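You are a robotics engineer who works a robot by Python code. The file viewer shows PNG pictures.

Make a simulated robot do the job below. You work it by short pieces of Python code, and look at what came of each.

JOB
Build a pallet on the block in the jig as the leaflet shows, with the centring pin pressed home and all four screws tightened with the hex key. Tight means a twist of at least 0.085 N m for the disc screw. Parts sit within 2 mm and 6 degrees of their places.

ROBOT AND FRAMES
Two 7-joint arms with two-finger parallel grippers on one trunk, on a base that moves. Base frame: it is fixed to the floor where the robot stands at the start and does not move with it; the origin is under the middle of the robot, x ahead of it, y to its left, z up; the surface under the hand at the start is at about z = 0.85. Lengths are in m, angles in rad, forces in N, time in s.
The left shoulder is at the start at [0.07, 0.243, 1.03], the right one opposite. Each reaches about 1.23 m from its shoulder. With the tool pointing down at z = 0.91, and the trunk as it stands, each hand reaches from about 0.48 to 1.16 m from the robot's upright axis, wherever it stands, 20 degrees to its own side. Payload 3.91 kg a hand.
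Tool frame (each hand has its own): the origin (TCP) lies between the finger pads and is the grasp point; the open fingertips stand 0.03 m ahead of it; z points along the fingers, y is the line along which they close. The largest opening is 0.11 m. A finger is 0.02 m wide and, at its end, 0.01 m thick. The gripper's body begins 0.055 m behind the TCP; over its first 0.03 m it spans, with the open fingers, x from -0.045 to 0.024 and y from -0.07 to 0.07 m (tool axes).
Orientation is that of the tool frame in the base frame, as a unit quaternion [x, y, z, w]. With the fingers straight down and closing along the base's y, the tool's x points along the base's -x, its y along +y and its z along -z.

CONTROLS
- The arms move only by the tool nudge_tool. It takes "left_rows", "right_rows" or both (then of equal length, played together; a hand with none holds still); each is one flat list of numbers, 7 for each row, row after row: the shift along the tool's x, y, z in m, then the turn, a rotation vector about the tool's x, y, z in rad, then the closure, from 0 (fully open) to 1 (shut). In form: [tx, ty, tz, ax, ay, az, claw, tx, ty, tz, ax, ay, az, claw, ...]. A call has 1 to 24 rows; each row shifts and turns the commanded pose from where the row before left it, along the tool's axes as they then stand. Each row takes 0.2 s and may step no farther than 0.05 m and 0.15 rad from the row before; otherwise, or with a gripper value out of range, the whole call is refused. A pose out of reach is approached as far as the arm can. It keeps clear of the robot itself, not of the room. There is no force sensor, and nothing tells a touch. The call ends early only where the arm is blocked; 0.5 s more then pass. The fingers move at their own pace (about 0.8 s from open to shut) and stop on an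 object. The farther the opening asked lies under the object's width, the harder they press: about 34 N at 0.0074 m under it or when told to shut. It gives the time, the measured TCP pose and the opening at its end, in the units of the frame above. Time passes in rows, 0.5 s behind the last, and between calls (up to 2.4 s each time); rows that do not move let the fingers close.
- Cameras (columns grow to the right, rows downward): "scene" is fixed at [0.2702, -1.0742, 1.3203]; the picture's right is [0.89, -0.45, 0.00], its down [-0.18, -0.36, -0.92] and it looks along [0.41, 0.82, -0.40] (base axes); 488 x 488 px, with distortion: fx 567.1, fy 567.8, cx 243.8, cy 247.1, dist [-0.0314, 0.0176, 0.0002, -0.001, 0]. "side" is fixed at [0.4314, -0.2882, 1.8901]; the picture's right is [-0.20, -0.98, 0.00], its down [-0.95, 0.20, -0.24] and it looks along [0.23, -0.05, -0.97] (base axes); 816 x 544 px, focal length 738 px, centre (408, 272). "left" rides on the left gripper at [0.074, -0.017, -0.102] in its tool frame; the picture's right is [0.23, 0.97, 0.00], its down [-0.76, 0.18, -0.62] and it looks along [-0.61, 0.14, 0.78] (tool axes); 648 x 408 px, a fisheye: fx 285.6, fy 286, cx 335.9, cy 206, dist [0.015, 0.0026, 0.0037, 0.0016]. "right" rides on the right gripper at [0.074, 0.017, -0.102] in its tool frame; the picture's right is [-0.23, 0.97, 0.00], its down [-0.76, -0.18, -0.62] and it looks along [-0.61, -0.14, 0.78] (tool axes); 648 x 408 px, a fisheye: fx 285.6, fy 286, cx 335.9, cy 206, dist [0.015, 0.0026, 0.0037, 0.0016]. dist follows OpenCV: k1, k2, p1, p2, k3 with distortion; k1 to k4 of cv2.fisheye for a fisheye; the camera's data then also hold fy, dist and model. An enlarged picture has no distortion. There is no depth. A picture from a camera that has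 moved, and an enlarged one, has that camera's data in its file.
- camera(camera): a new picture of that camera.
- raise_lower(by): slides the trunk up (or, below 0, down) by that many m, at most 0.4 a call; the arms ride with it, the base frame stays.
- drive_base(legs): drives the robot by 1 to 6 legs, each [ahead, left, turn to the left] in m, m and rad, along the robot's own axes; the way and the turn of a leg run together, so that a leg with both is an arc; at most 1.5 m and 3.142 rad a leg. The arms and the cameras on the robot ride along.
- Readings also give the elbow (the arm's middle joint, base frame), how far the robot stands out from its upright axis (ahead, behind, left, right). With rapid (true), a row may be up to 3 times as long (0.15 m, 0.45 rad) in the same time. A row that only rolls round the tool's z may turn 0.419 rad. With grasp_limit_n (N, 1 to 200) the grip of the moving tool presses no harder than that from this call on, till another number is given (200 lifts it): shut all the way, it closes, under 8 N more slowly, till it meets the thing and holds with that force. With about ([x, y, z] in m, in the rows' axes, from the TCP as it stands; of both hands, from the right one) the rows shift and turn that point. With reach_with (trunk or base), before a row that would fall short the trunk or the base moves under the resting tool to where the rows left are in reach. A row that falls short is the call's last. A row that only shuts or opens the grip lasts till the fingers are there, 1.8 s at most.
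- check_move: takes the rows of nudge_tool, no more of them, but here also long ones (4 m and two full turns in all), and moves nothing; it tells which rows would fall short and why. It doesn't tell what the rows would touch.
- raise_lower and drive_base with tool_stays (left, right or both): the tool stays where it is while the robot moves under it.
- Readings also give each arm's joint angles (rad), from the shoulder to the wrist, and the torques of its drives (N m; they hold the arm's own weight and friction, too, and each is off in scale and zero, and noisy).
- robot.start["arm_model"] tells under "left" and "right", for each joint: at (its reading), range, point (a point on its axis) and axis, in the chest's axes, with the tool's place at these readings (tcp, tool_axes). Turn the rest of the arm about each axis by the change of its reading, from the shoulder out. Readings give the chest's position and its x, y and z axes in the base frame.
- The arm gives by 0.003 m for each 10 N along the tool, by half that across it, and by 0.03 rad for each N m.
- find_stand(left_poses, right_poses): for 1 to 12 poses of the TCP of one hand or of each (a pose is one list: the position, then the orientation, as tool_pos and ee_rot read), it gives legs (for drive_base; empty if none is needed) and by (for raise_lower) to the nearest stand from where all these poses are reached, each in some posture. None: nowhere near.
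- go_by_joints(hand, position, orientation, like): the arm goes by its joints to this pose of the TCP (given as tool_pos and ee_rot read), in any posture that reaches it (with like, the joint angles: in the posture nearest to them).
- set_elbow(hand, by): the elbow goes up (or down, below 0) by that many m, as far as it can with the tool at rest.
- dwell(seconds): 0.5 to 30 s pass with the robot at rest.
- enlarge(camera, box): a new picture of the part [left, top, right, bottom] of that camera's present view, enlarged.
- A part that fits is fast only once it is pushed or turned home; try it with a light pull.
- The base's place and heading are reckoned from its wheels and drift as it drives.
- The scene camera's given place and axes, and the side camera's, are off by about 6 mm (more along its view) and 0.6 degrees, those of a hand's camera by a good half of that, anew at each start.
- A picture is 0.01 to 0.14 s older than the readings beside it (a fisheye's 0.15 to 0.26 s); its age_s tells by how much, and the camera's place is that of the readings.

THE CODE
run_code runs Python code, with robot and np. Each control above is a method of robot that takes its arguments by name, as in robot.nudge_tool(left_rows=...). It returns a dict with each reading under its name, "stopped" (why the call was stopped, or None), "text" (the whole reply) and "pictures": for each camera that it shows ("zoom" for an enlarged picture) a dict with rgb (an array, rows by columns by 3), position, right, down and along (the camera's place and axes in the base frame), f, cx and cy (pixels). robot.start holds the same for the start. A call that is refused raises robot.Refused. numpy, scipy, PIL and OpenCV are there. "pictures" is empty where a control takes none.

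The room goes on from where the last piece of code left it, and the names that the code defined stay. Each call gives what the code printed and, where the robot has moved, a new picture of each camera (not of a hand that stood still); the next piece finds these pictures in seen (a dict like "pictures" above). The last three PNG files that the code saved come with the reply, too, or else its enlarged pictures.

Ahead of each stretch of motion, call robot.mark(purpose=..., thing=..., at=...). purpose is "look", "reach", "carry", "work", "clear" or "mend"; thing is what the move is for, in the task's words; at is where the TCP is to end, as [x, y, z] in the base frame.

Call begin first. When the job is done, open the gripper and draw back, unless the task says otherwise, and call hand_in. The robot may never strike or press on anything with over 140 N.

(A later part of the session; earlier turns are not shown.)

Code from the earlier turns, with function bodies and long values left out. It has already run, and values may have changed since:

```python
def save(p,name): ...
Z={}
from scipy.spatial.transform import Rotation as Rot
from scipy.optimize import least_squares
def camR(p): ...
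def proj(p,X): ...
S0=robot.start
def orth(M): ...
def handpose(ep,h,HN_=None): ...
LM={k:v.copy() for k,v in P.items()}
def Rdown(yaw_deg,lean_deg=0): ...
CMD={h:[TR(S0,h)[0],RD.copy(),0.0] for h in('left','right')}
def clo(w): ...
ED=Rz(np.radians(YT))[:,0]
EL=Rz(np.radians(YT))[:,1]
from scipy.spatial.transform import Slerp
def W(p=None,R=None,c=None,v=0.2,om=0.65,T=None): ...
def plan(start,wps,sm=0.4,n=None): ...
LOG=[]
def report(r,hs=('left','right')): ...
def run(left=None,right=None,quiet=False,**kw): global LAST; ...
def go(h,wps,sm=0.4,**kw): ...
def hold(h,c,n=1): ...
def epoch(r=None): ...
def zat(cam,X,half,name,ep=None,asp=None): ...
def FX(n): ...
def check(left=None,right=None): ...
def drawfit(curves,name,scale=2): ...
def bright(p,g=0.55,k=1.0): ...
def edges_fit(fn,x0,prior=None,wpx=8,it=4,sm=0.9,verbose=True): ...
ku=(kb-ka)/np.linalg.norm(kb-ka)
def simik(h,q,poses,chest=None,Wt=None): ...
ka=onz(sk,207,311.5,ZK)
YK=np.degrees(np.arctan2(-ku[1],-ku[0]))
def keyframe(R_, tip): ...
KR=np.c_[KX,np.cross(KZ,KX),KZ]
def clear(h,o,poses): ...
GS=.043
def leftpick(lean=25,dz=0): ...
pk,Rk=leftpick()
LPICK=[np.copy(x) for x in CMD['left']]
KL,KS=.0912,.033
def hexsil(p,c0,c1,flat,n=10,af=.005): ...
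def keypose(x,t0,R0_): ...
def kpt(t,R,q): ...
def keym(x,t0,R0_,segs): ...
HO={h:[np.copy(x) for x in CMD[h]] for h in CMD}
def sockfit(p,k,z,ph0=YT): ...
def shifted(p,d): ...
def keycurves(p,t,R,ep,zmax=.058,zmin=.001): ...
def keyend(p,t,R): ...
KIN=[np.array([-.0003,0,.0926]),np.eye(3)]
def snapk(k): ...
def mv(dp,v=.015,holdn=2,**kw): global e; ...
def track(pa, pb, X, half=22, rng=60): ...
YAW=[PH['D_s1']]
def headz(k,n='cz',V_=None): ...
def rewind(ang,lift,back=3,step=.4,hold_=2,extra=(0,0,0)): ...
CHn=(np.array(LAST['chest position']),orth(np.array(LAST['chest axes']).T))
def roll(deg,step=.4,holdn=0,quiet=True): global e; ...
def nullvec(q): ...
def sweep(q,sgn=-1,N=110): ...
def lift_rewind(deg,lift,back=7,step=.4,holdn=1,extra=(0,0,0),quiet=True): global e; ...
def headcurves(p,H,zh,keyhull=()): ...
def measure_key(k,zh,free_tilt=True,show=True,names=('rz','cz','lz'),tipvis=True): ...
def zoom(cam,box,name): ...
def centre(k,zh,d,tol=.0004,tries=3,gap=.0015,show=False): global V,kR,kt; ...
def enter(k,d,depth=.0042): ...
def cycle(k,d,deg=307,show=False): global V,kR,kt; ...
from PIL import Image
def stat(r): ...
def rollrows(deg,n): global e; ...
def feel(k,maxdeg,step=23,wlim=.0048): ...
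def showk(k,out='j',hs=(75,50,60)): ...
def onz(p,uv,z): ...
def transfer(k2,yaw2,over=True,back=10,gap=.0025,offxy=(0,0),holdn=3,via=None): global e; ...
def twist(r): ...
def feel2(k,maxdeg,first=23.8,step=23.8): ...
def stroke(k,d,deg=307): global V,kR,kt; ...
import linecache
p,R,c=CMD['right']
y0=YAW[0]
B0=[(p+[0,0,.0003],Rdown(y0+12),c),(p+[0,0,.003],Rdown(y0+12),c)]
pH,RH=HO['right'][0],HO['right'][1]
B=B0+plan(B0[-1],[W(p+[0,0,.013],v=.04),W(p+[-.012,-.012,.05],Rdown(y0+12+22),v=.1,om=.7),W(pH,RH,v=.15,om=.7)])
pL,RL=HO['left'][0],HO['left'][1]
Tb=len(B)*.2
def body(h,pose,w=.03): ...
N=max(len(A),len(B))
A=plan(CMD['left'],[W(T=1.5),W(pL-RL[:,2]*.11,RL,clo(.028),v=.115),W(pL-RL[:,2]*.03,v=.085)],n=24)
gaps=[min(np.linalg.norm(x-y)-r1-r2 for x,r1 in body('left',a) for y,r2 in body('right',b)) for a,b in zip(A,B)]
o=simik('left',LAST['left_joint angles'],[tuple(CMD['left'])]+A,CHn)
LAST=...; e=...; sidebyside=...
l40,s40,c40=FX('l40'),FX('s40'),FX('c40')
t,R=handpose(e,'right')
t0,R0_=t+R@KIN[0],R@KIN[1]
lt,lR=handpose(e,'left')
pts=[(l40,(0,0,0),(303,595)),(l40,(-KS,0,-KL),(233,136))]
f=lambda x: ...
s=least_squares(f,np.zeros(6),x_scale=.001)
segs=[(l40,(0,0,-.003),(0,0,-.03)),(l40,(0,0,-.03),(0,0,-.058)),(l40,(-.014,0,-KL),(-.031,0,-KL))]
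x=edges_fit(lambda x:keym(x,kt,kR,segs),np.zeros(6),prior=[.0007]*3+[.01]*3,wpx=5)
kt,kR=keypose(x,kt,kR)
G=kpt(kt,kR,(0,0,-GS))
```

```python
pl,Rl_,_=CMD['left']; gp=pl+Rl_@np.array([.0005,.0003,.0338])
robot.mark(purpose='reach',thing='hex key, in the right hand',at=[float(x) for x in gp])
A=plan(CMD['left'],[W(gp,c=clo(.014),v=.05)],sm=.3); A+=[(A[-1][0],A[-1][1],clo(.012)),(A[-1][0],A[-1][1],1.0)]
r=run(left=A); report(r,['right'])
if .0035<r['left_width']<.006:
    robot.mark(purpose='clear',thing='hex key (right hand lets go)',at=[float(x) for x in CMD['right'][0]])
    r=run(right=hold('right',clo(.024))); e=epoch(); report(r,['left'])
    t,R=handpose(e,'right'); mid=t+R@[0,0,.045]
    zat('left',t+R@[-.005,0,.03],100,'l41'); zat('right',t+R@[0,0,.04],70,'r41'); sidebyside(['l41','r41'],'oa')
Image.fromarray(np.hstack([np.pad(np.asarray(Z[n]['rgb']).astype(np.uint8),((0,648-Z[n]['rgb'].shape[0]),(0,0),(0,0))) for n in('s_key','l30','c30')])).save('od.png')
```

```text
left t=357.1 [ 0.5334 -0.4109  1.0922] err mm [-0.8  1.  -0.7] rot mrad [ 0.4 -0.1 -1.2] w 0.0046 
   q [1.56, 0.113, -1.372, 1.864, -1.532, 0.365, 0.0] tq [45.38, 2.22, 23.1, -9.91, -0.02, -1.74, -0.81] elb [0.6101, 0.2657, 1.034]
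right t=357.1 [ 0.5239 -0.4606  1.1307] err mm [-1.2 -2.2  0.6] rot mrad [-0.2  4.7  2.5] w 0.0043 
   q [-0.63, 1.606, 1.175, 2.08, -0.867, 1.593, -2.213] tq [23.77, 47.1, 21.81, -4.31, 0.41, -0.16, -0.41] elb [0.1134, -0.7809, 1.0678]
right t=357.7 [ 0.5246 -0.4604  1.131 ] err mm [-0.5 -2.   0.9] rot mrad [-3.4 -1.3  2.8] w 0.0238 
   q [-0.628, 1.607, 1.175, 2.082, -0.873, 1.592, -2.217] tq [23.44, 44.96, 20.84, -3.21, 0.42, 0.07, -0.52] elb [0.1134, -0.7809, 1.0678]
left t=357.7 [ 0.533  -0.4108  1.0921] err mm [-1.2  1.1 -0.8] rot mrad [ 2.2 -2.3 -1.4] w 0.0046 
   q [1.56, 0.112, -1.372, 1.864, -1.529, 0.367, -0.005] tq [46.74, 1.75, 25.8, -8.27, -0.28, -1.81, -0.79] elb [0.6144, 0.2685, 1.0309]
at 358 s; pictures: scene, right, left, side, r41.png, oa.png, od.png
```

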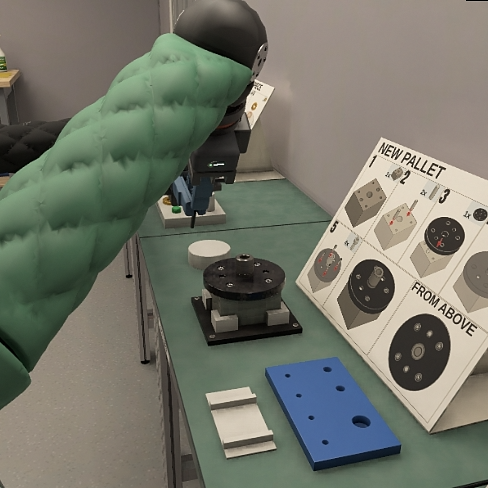

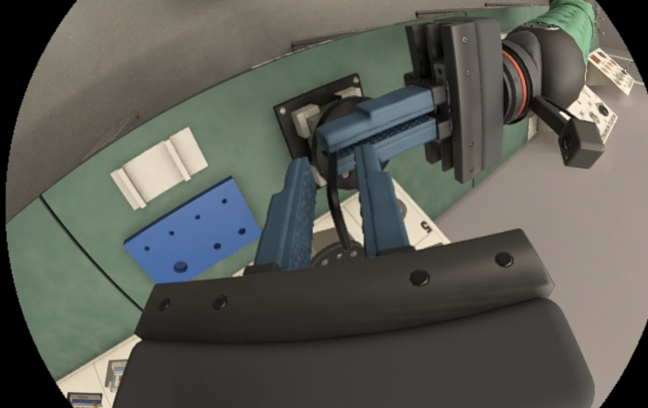

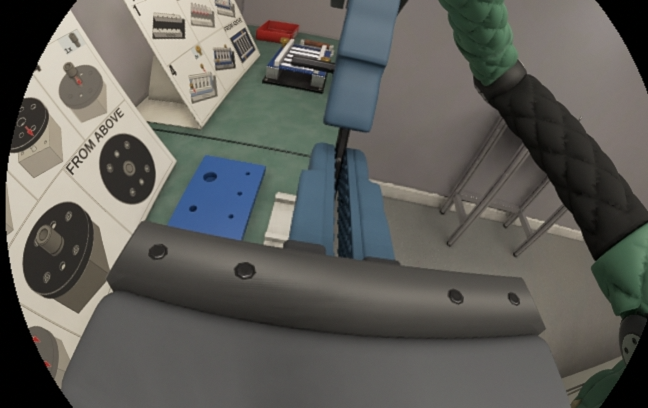

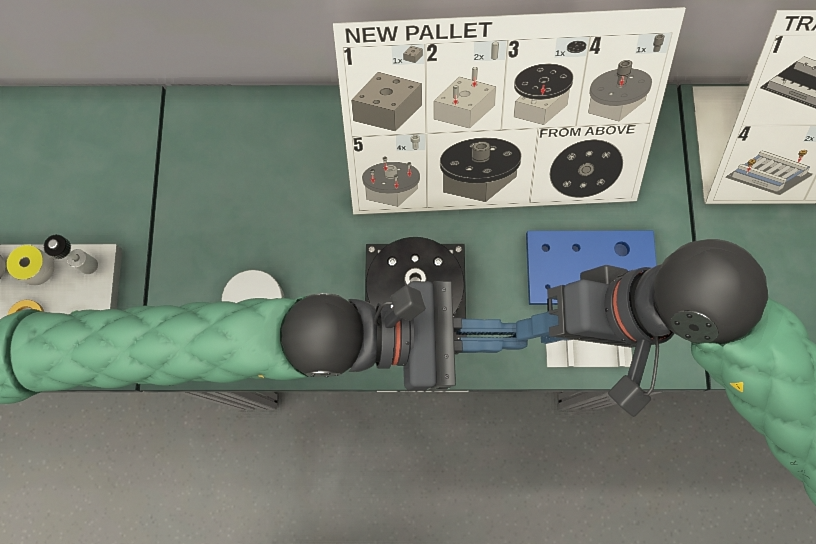

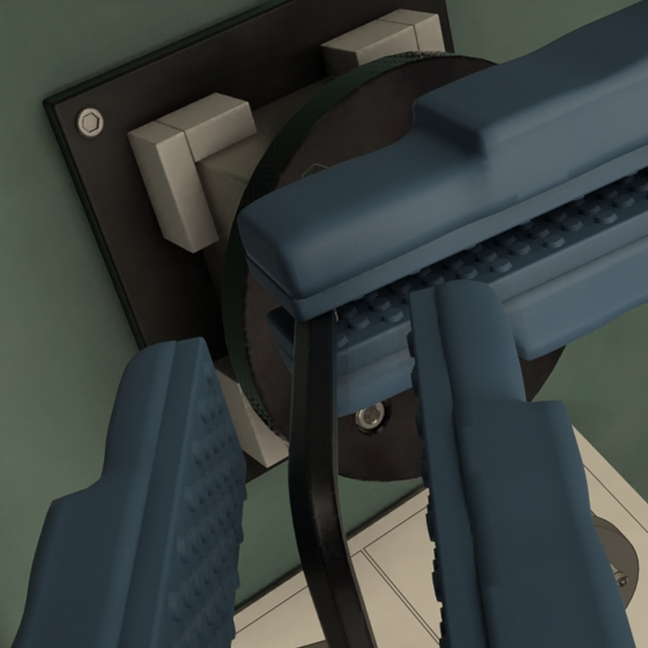

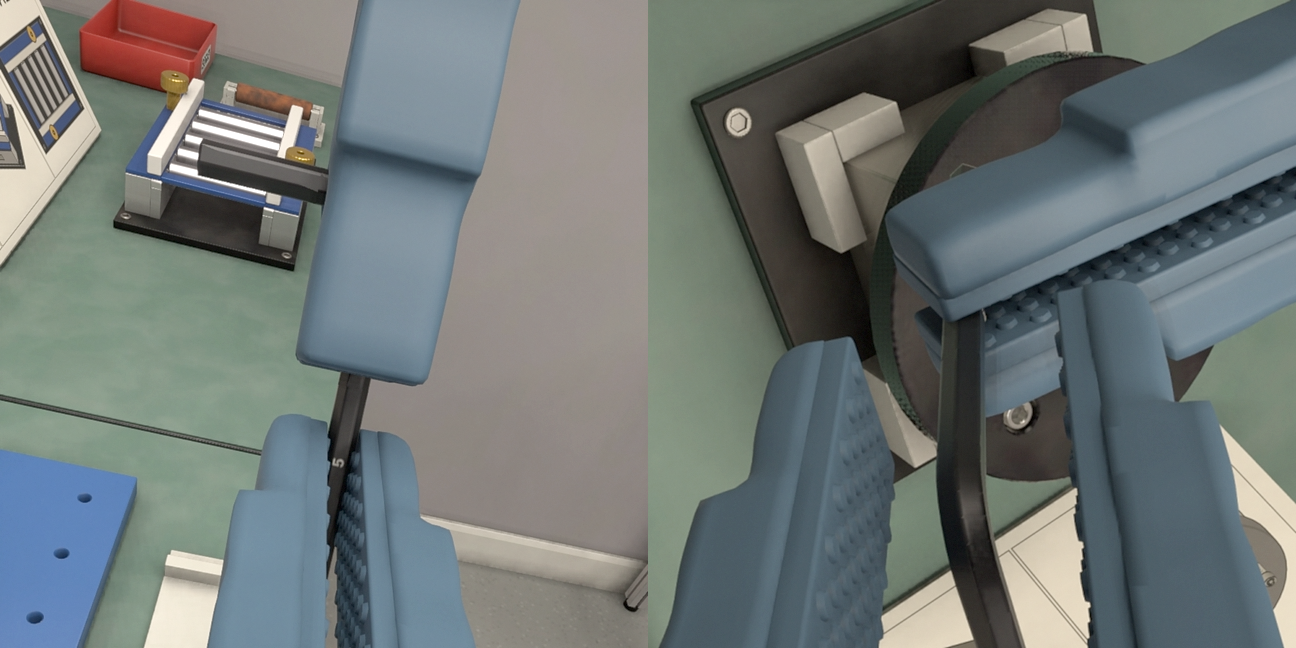

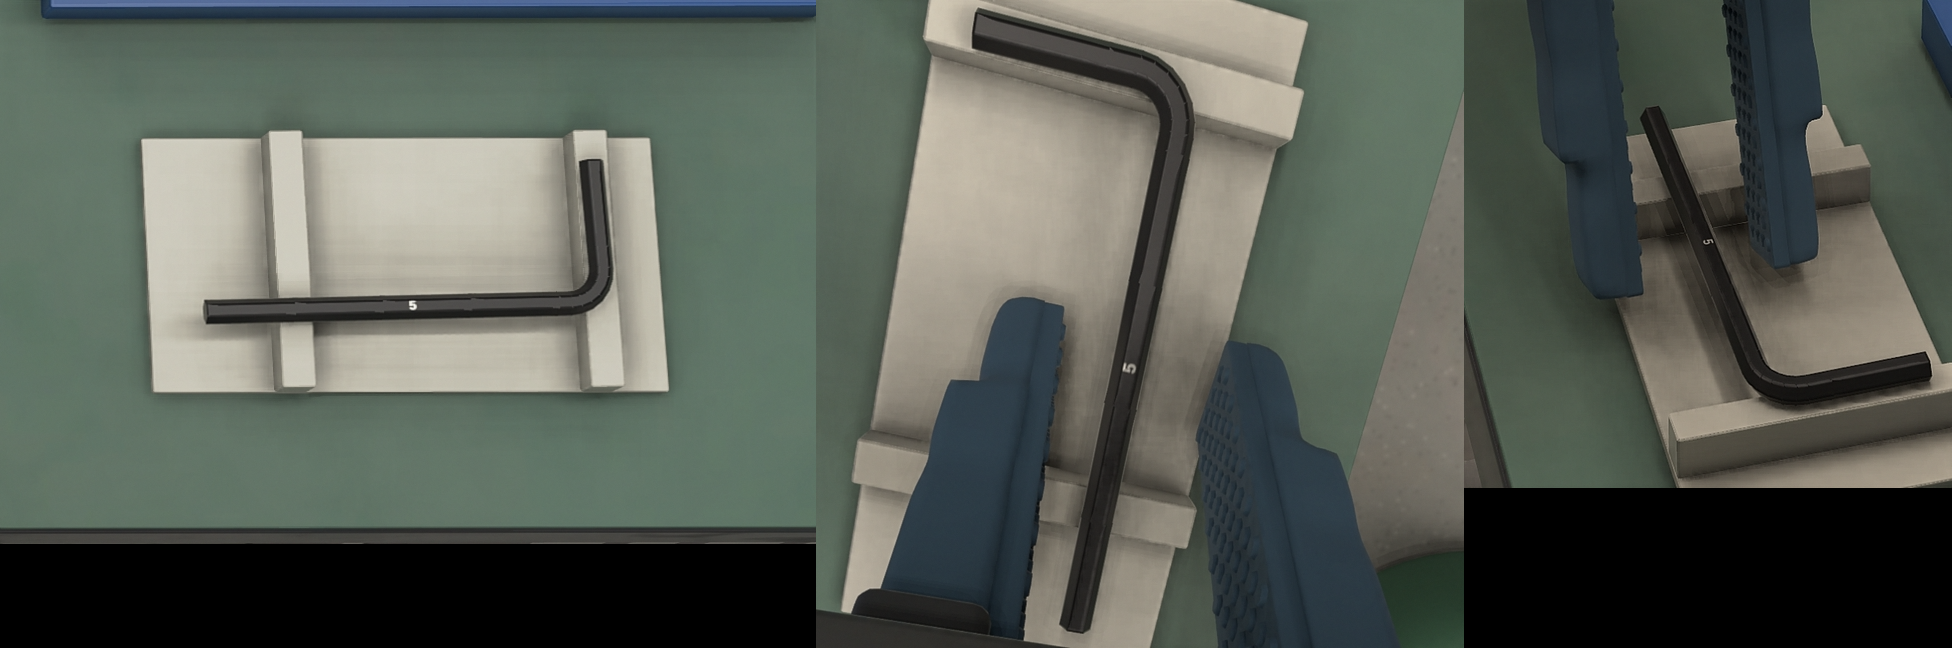

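```python
l41=FX('l41'); lt,lR=handpose(e,'left')
t,R=handpose(e,'right'); r41=FX('r41')
t0,R0_=kt.copy(),kR.copy()
print(proj(l41,kpt(t0,R0_,(-KS,0,-KL))),proj(l41,kpt(t0,R0_,(0,0,-.055))))
pts=[(l41,(-KS,0,-KL),(201,157))]
f=lambda x:np.r_[np.concatenate([(proj(p_,kpt(*keypose(x,t0,R0_),q))[0]-uv)/2 for p_,q,uv in pts]),x[:3]/.001,x[3:]/.02]
s=least_squares(f,np.zeros(6),x_scale=.001); kt,kR=keypose(s.x,t0,R0_); print(s.x)
segs=[(l41,(0,0,-.054),(0,0,-.060)),(l41,(-.014,0,-KL),(-.031,0,-KL)),(r41,(0,0,-.058),(0,0,-.080))]
x=edges_fit(lambda x:keym(x,kt,kR,segs),np.zeros(6),prior=[.0007]*3+[.015]*3,wpx=6); drawfit(keym(x,kt,kR,segs),'oc',1); kt,kR=keypose(x,kt,kR)
KinL2=(lR.T@(kt-lt),lR.T@kR); print('grip point',lR.T@(kpt(kt,kR,(0,0,-GS))-lt),KinL2[1].round(3))
Rp=KR@KinL2[1].T; pp=ka-Rp@KinL2[0]; print('place pose',pp,np.degrees(Rot.from_matrix(Rk.T@Rp).as_rotvec()),'LPICK',LPICK[0],'pk',pk)
print('lowest fingertip',min((pp+Rp@np.array([sx*.01,sy*.0125,.03]))[2] for sx in(1,-1) for sy in(1,-1)),min((pk+Rk@np.array([sx*.01,sy*.0125,.03]))[2] for sx in(1,-1) for sy in(1,-1)))
```

```text
[[201.0914 147.0459]] [[349.777  409.6592]]
[-0.0002  0.0004 -0.001   0.0103  0.0022 -0.0015]
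fit [ 0.0001  0.     -0.0001  0.0002  0.003   0.001 ] med px 0.46
grip point [0.0012 0.     0.0242] [[ 0.022  0.393 -0.919]
 [ 0.999 -0.047  0.004]
 [-0.042 -0.918 -0.394]]
place pose [ 0.5151 -0.549   0.888 ] [ 2.384  -1.8166  1.3232] LPICK [ 0.517  -0.5509  0.8865] pk [ 0.516  -0.5499  0.8875]
lowest fingertip 0.8559092336646297 0.8560828167668546
at 358 s; pictures: oc.png
```

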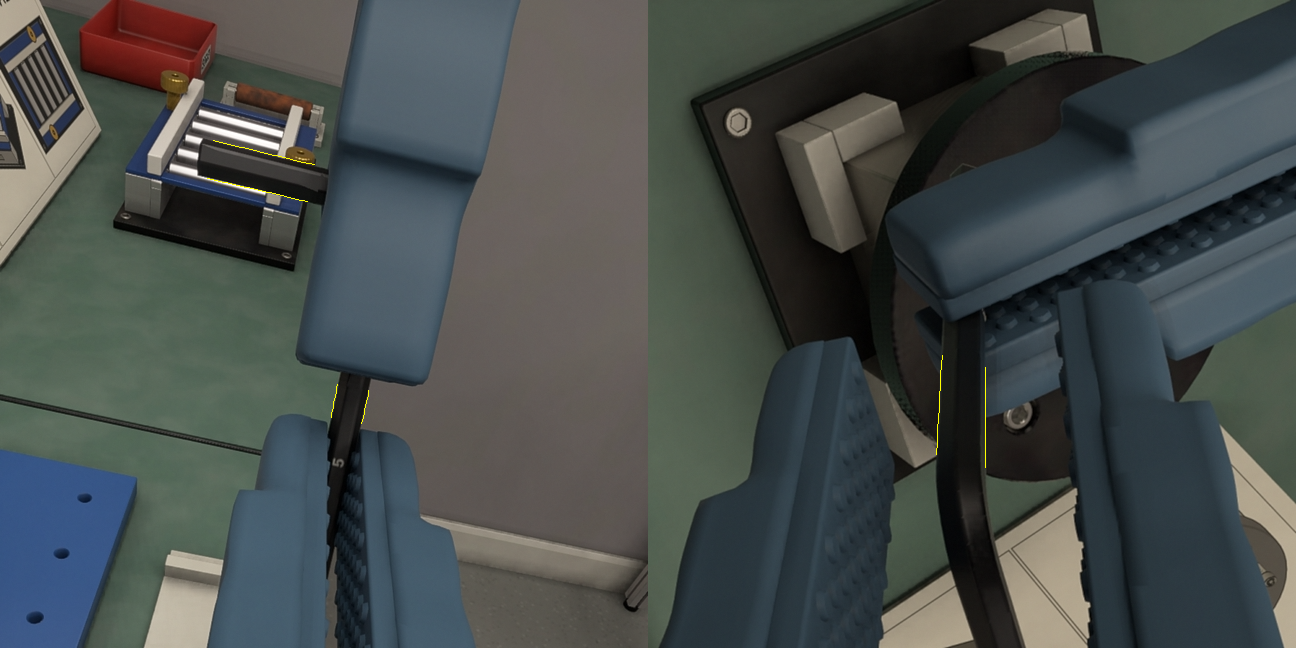

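```python
OFL2=np.array([-.0015,.001,.001]); hov=pp-OFL2+[0,0,.007]
pr,Rr,_=CMD['right']
B=plan(CMD['right'],[W(pr-Rr[:,2]*.05,v=.1),W(pr-Rr[:,2]*.15,c=0.,v=.16)])
A=plan(CMD['left'],[W(T=.8),W(hov+[0,0,.035],Rp,v=.15,om=.6),W(hov,v=.05),W(T=.6)])
N=max(len(A),len(B)); gaps=[min(np.linalg.norm(x-y)-r1-r2 for x,r1 in body('left',A[min(i,len(A)-1)]) for y,r2 in body('right',B[min(i,len(B)-1)])) for i in range(N)]
print(len(A),len(B),(np.array(gaps)*1000).round())
o=simik('left',LAST['left_joint angles'],[tuple(CMD['left'])]+A,CHn); print(o[-1],clear('left',o,A))
if min(gaps[5:])>.02 and clear('left',o,A)>.02 and check(A,B):
    robot.mark(purpose='carry',thing='hex key, back to its rest',at=[float(x) for x in pp])
    r=run(A,B); e=epoch()
    zat('left',ka+ku*.05,95,'l42'); zat('scene',ka+ku*.045,41,'c42'); sidebyside(['l42','c42'],'oa',.9,1.05)
```

```text
21 8 [-16.  -3.  17.  41.  72. 111. 104.  87.  69.  60.  64.  77.  65.  67.  76.  85.  92.  94.  94.  94.  94.]
(array([ 1.8034, -0.3435, -1.6893,  1.4181, -1.3605,  1.0101, -0.0239]), array([0.5555, 0.0281, 1.136 ])) 0.07213102138588415
check: every row is in reach
left t=362.0 [ 0.5161 -0.5506  0.8959] err mm [-0.5 -0.6  1.9] rot mrad [ 3.7 -4.   1.1] w 0.0046 
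   q [1.806, -0.34, -1.682, 1.417, -1.37, 1.009, -0.021] tq [41.45, 9.88, 23.09, -12.56, -0.42, -0.94, -0.61] elb [0.5572, 0.0261, 1.1443]
right t=362.0 [ 0.5085 -0.5406  1.2562] err mm [-2.2 -2.   0.2] rot mrad [-4.8  3.8  0.1] w 0.1094 
   q [-0.482, 1.674, 1.22, 1.845, -0.77, 1.838, -2.231] tq [22.28, 53.38, 18.23, -3.81, 0.55, 0.33, -0.44] elb [0.121, -0.7765, 1.1079]
Traceback (most recent call last):
  File "code15", line 7, in zat
    base=fix({k:v for k,v in S0['pictures'][cam].items() if k!='rgb'},cam,ep)
  File "code9", line 41, in fix
    t,R=campose(cam,ep,CAL_,HN_); q=dict(pic)
        ~~~~~~~^^^^^^^^^^^^^^^^^
  File "code9", line 38, in campose
    ht,hR=handpose(ep,cam,HN_); t,R=MNT[cam]
          ~~~~~~~~^^^^^^^^^^^^
  File "code9", line 33, in handpose
    e=EP[ep][h]; d=(HN if HN_ is None else HN_).get((ep,h),np.zeros(6))
      ~~~~~~^^^
KeyError: 'scene'
at 362 s; pictures: scene, right, left, side, l42.png
```

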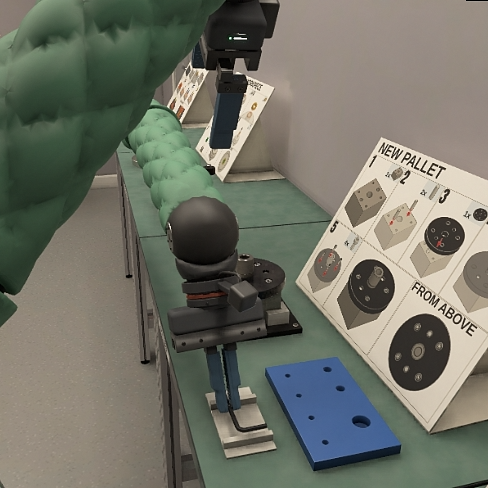

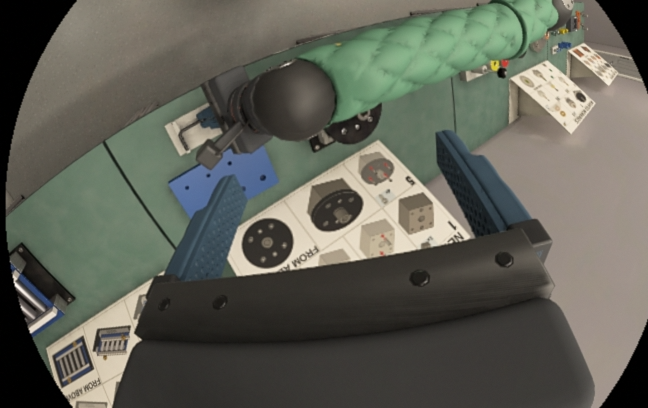

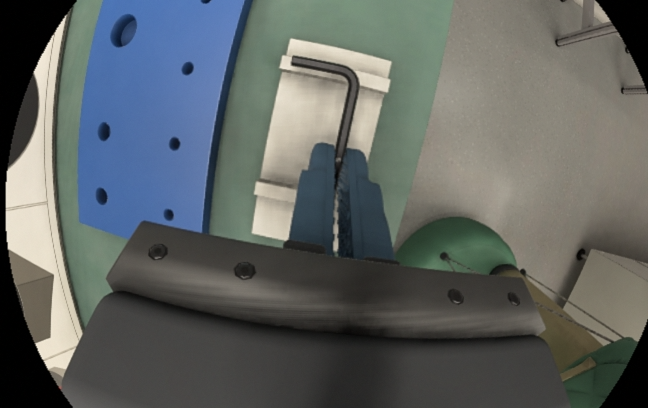

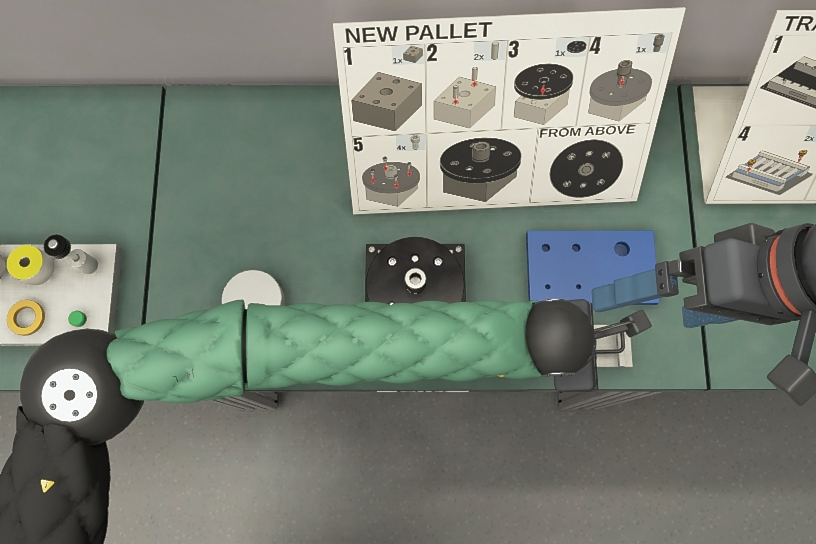

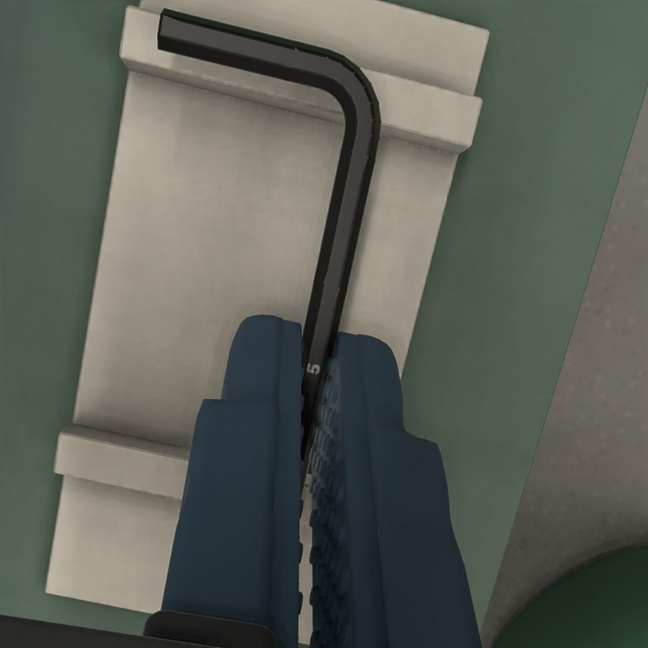

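```python
import re
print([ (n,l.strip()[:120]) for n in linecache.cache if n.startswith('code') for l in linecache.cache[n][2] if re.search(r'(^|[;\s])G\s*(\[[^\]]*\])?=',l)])
G={c:(np.array(S0['pictures'][c]['position']),orth(camR(S0['pictures'][c]))) for c in('side','scene')}
zat('scene',ka+ku*.045,41,'c42'); zat('side',ka+ku*.07,46,'s42')
c42,c30,l42,l30=FX('c42'),FX('c30'),FX('l42'),FX('l30')
print(np.abs(c42['position']-c40['position']).max(),np.abs(c42['along']-c40['along']).max())
lt,lR=handpose(e,'left'); t0,R0_=lt+lR@KinL2[0],lR@KinL2[1]
SA=((-.012,0,-KL),(-.031,0,-KL)); UPA=((0,0,-.060),(0,0,-.080))
# the key as it first lay, in the same cameras
seg0=[(c30,*SA),(c30,*UPA),(c30,(0,0,-.003),(0,0,-.04))]
x0=edges_fit(lambda x:keym(x,ka,KR,seg0),np.zeros(6),prior=[.002,.002,.0003,.003,.003,.02],wpx=7); k0,K0=keypose(x0,ka,KR)
segs=[(c42,*SA),(c42,*UPA),(l42,*SA),(l42,*UPA)]
x=edges_fit(lambda x:keym(x,t0,R0_,segs),np.zeros(6),prior=[.002]*3+[.02]*3,wpx=8,it=6); kt,kR=keypose(x,t0,R0_)
drawfit(keym(x0,ka,KR,seg0)+keym(x,t0,R0_,segs),'oc',1)
for nm,q in(('tip',(0,0,0)),('over left rail',(0,0,-.02)),('corner',(0,0,-KL)),('short end',(-KS,0,-KL))):
    dd=kpt(kt,kR,q)-kpt(k0,K0,q); print(nm,'along long arm, depth, up (mm)',np.round([dd@ku*1000,dd@-KR[:,0]*1000,dd[2]*1000],1))
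```

```text
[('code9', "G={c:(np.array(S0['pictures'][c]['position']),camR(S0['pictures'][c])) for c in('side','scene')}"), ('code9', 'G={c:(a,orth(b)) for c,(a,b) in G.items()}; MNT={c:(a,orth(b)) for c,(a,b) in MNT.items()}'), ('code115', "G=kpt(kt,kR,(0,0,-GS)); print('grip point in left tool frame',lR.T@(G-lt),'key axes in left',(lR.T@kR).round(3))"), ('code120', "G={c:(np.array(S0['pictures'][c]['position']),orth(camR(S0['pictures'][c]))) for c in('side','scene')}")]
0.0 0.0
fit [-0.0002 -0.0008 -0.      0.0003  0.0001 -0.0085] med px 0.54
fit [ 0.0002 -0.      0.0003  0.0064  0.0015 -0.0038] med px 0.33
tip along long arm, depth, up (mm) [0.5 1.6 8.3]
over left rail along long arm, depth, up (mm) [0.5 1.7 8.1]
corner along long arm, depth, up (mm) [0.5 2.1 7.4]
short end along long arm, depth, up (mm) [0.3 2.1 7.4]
at 362 s; pictures: c42.png, s42.png, oc.png
```

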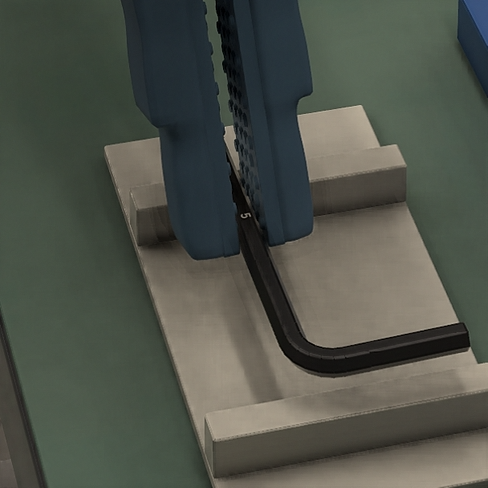

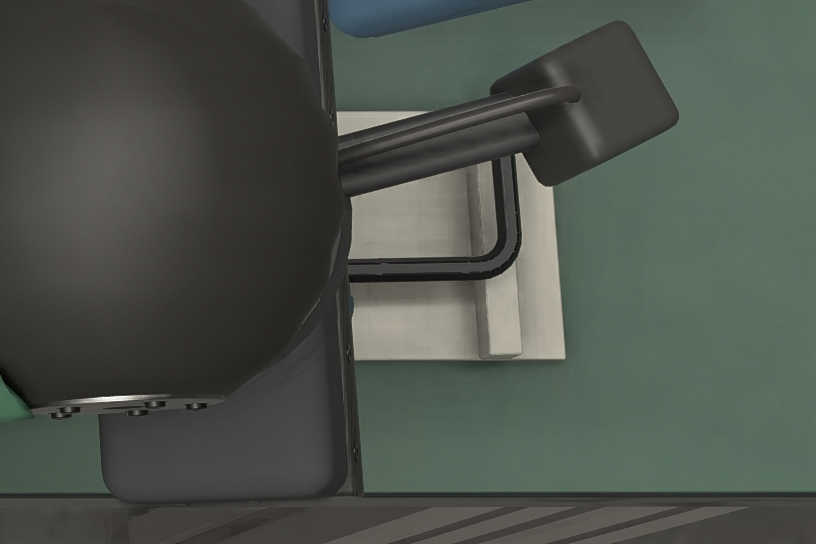

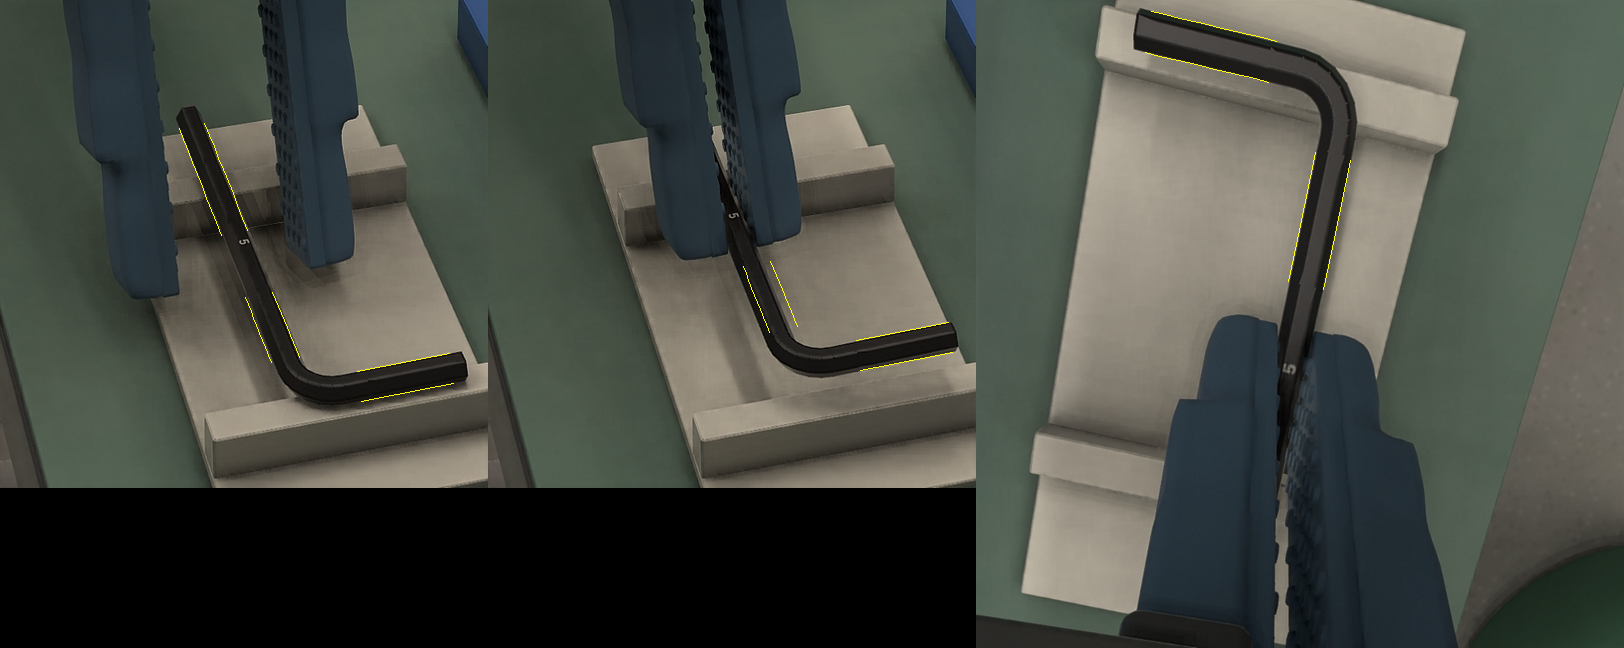

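```python
pl=CMD['left'][0]; tgt=pl-ku*.0003+KR[:,0]*.0008-[0,0,.008]
r=go('left',[W(tgt,v=.02),W(T=.2)],sm=.3); e=epoch()
zat('left',ka+ku*.05,95,'l43'); zat('scene',ka+ku*.045,41,'c43'); sidebyside(['l43','c43','c30'],'oa',.9,1.05)
```

```text
left t=363.1 [ 0.5145 -0.5492  0.8875] err mm [-1.4  0.4  1.5] rot mrad [ 2.5 -3.  -1.9] w 0.0046 
   q [1.801, -0.34, -1.691, 1.424, -1.379, 1.002, -0.016] tq [41.01, 6.79, 21.32, -16.42, -0.17, -0.9, -0.89] elb [0.5557, 0.028, 1.1421]
at 363 s; pictures: scene, left, side, l43.png, c43.png, oa.png
```

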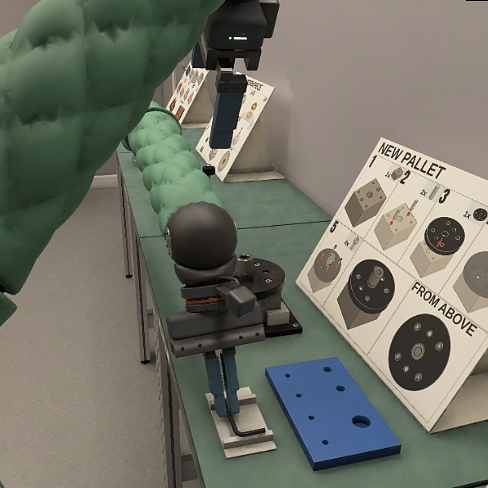

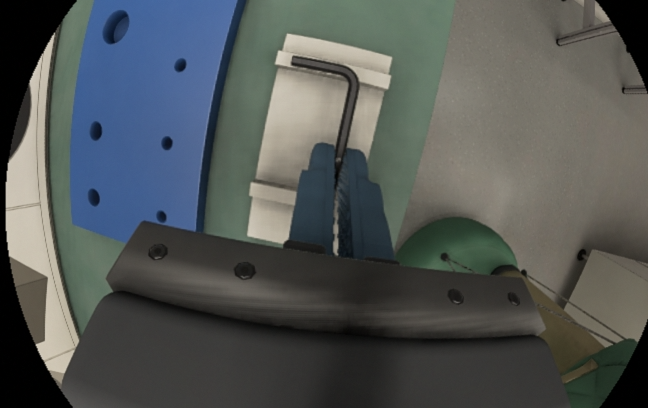

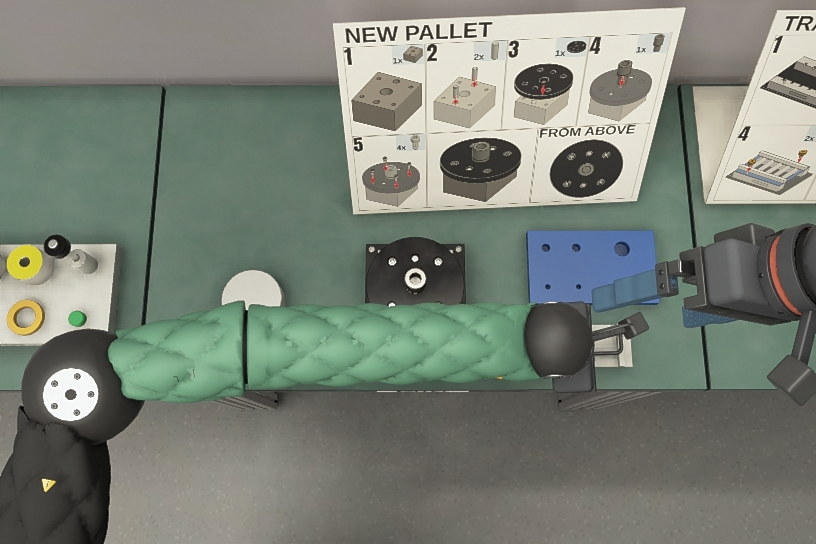

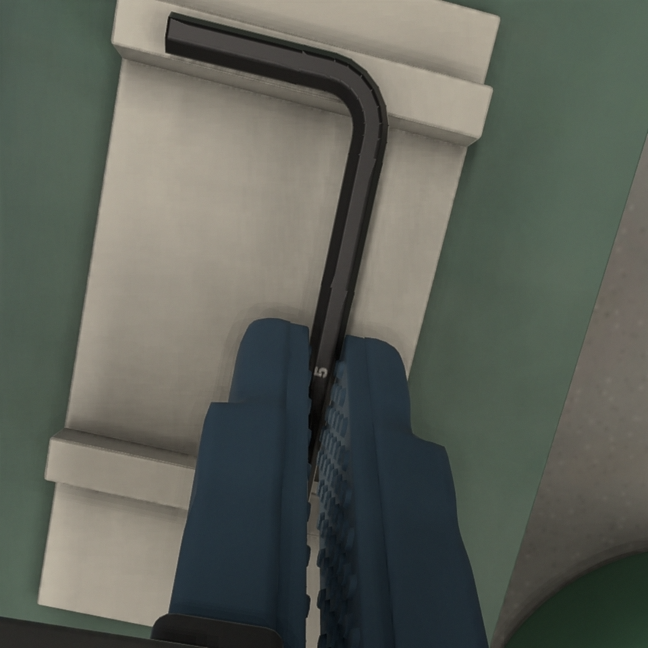

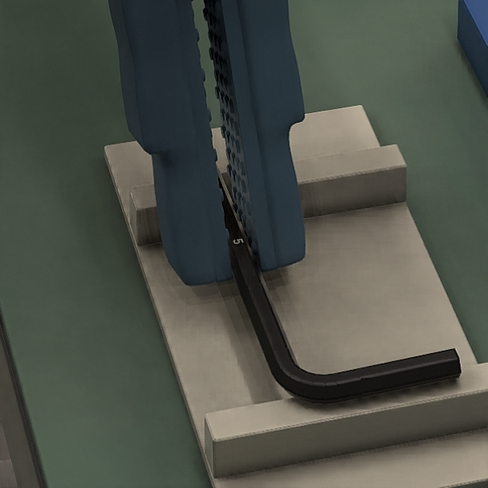

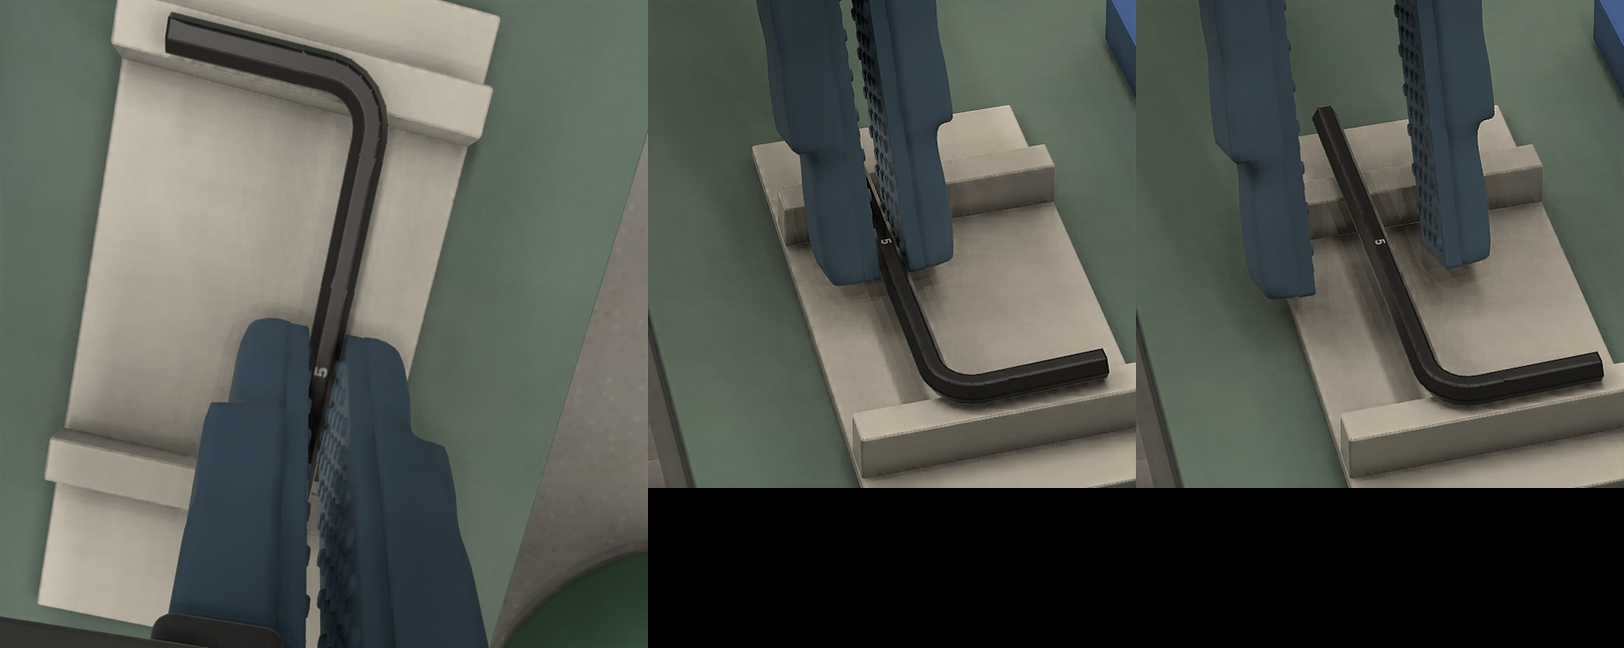

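```python
pl,Rl_,_=CMD['left']; fin=np.r_[(LM['D_c']-.13*ED+.10*EL)[:2],1.06]
A0=[(pl,Rl_,clo(.012)),(pl,Rl_,clo(.026))]
A=A0+plan(A0[-1],[W(pl+[0,0,.035],v=.07),W(pl+[0,0,.085]+.05*EL-.01*ED,c=clo(.06),v=.15),W(fin,Rdown(YK,45),c=0.,v=.2)])
gaps=[min(np.linalg.norm(x-y)-r1-r2 for x,r1 in body('left',a) for y,r2 in body('right',CMD['right'])) for a in A]
gp_=[min(np.linalg.norm(x-(LM['D_c']+[0,0,.0]))-r1-.066 for x,r1 in body('left',a)) for a in A]
o=simik('left',LAST['left_joint angles'],[tuple(CMD['left'])]+A,CHn); print(len(A),o[-1],clear('left',o,A),min(gaps),min(gp_))
if min(gaps)>.04 and min(gp_)>.02 and clear('left',o,A)>.02 and check(A):
    robot.mark(purpose='clear',thing='hex key',at=[float(x) for x in fin])
    r=run(A); e=epoch()
    zat('scene',ka+ku*.045,41,'c44'); zat('scene',LM['D_c']-[0,0,.02],60,'c45'); zat('side',LM['D_c'],46,'s45'); zat('side',ka+ku*.045,46,'s44')
    sidebyside(['c44','s44'],'oa',.9,1.05); sidebyside(['c45','s45'],'ob',.75,1.2)
```

```text
17 (array([ 1.7659,  0.3939, -1.4165,  2.0402, -1.2371,  0.9098, -0.0961]), array([0.5737, 0.4186, 1.13  ])) 0.0695949305947576 0.05753389066988542 0.0488459220970367
check: every row is in reach
left t=367.8 [ 0.5393 -0.2162  1.0602] err mm [-0.1  1.7  0.2] rot mrad [ 1.4  2.3 -4.8] w 0.1084 
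   q [1.766, 0.394, -1.426, 2.044, -1.244, 0.897, -0.101] tq [43.51, 2.58, 22.49, -12.72, -0.27, -1.45, -0.49] elb [0.5739, 0.4175, 1.1367]
at 368 s; pictures: scene, left, side, s44.png, oa.png, ob.png
```

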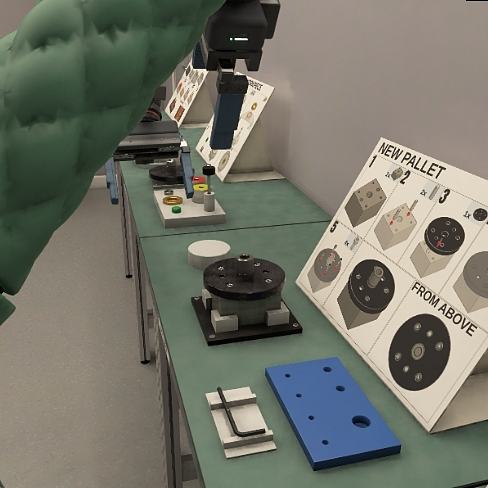

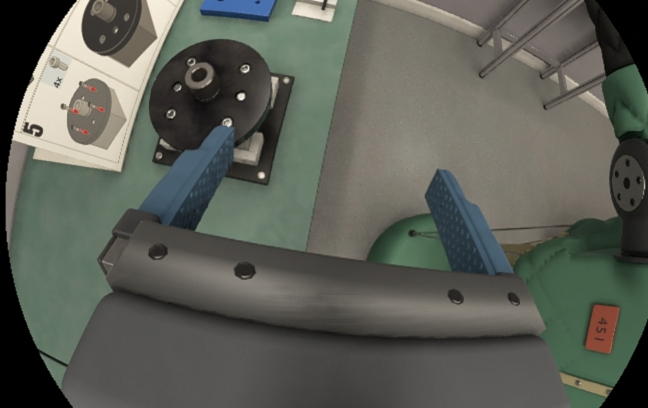

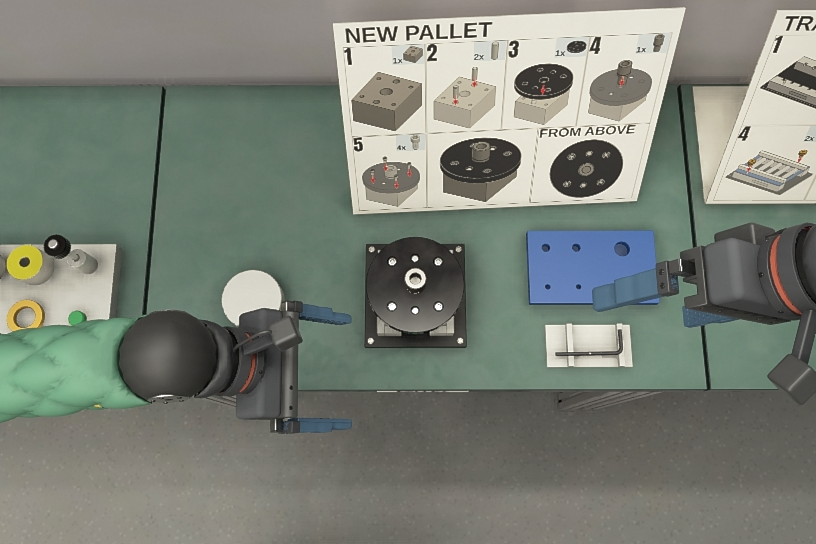

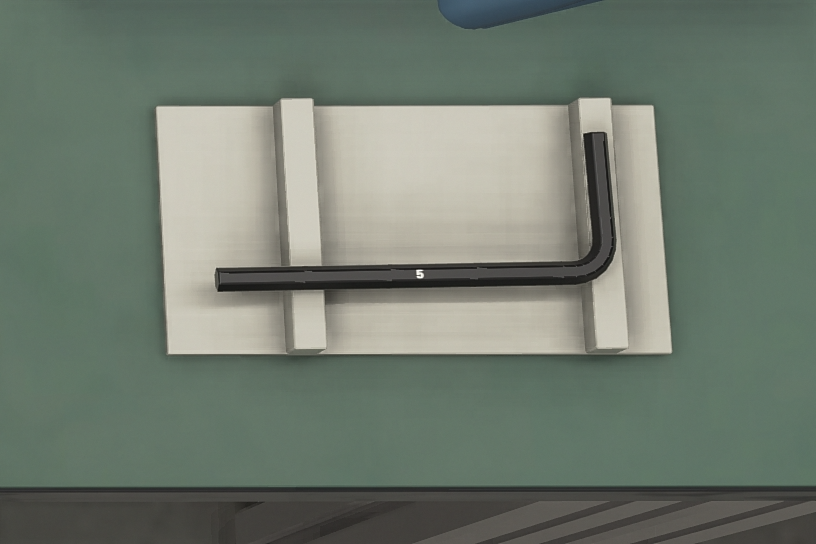

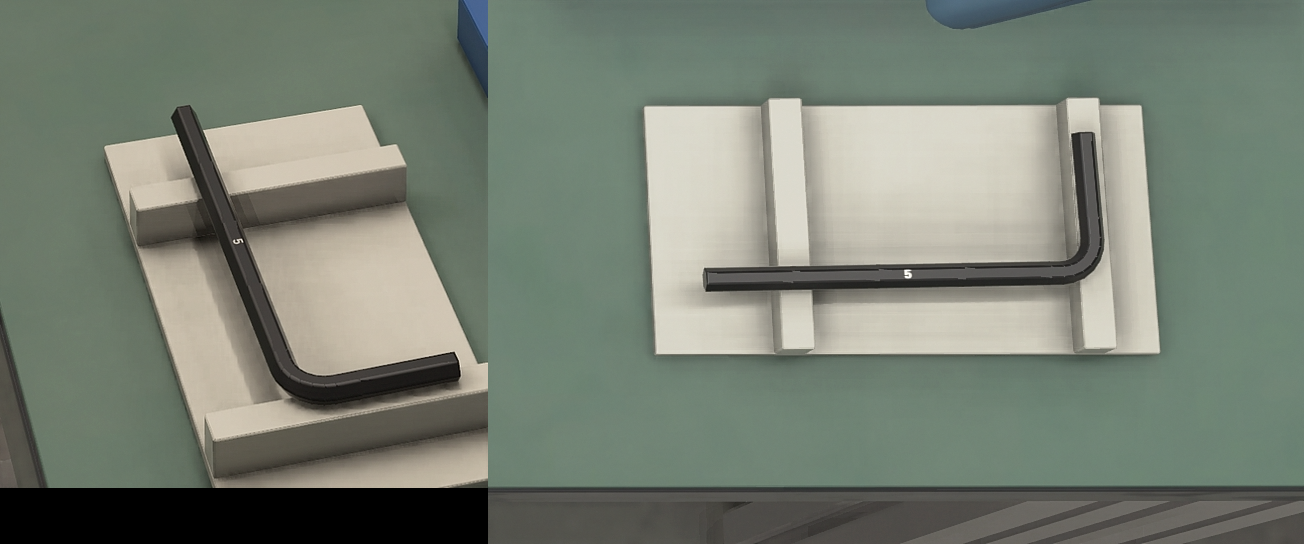

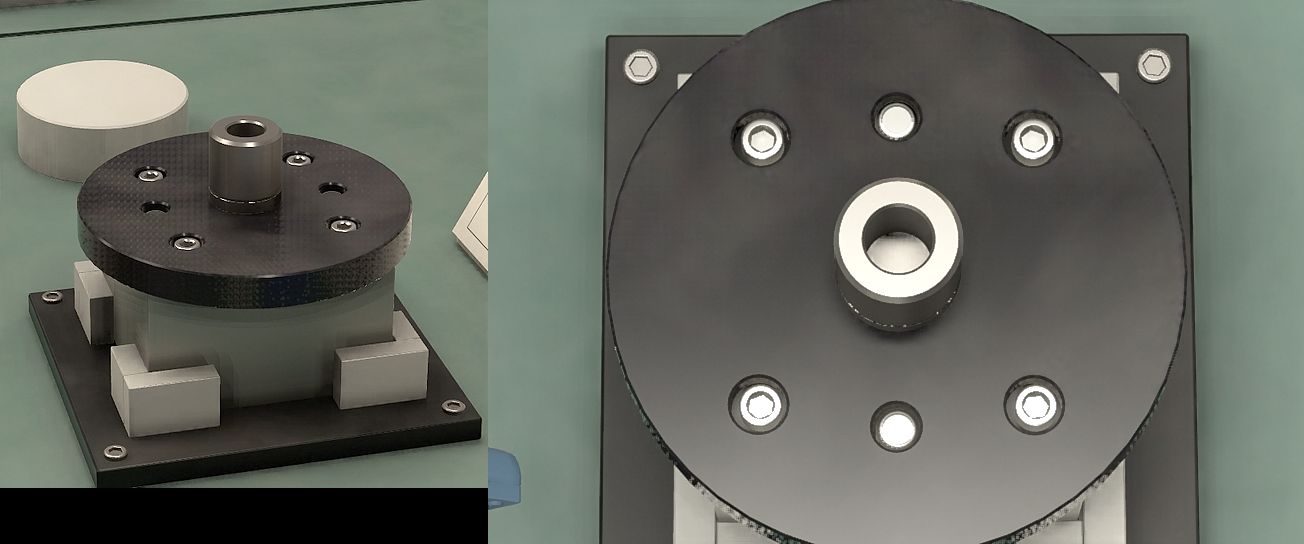

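```python
a=np.asarray(S0['pictures']['side']['rgb']).astype(np.uint8); b=np.asarray(robot.camera(camera='side')['pictures']['side']['rgb']).astype(np.uint8)
Image.fromarray(np.hstack([a,b])).save('cmp.png')
z=robot.enlarge(camera='side',box=[340,20,690,215])['pictures']['zoom']; Image.fromarray(np.asarray(z['rgb']).astype(np.uint8)).save('leaf.png')
for kk in('D_s1','D_s2','D_s3','D_s4'):
    zat('scene',LM[kk]*.6+LM['D_c']*.4+[0,0,.012],41,'cz'); print(kk,headz(kk,V_={'cz':FX('cz')}))
zat('scene',LM['D_c']+[0,0,.008],41,'c46'); zat('left',LM['D_c']+[0,0,.008],60,'l46'); sidebyside(['c46','l46'],'pin',.65,1.35)
```

```text
D_s1 (np.float64(-0.9), 161)
D_s2 (np.float64(-1.0), 160)
D_s3 (np.float64(-0.6), 170)
D_s4 (np.float64(-0.7), 164)
at 368 s; pictures: c46.png, l46.png, pin.png
```

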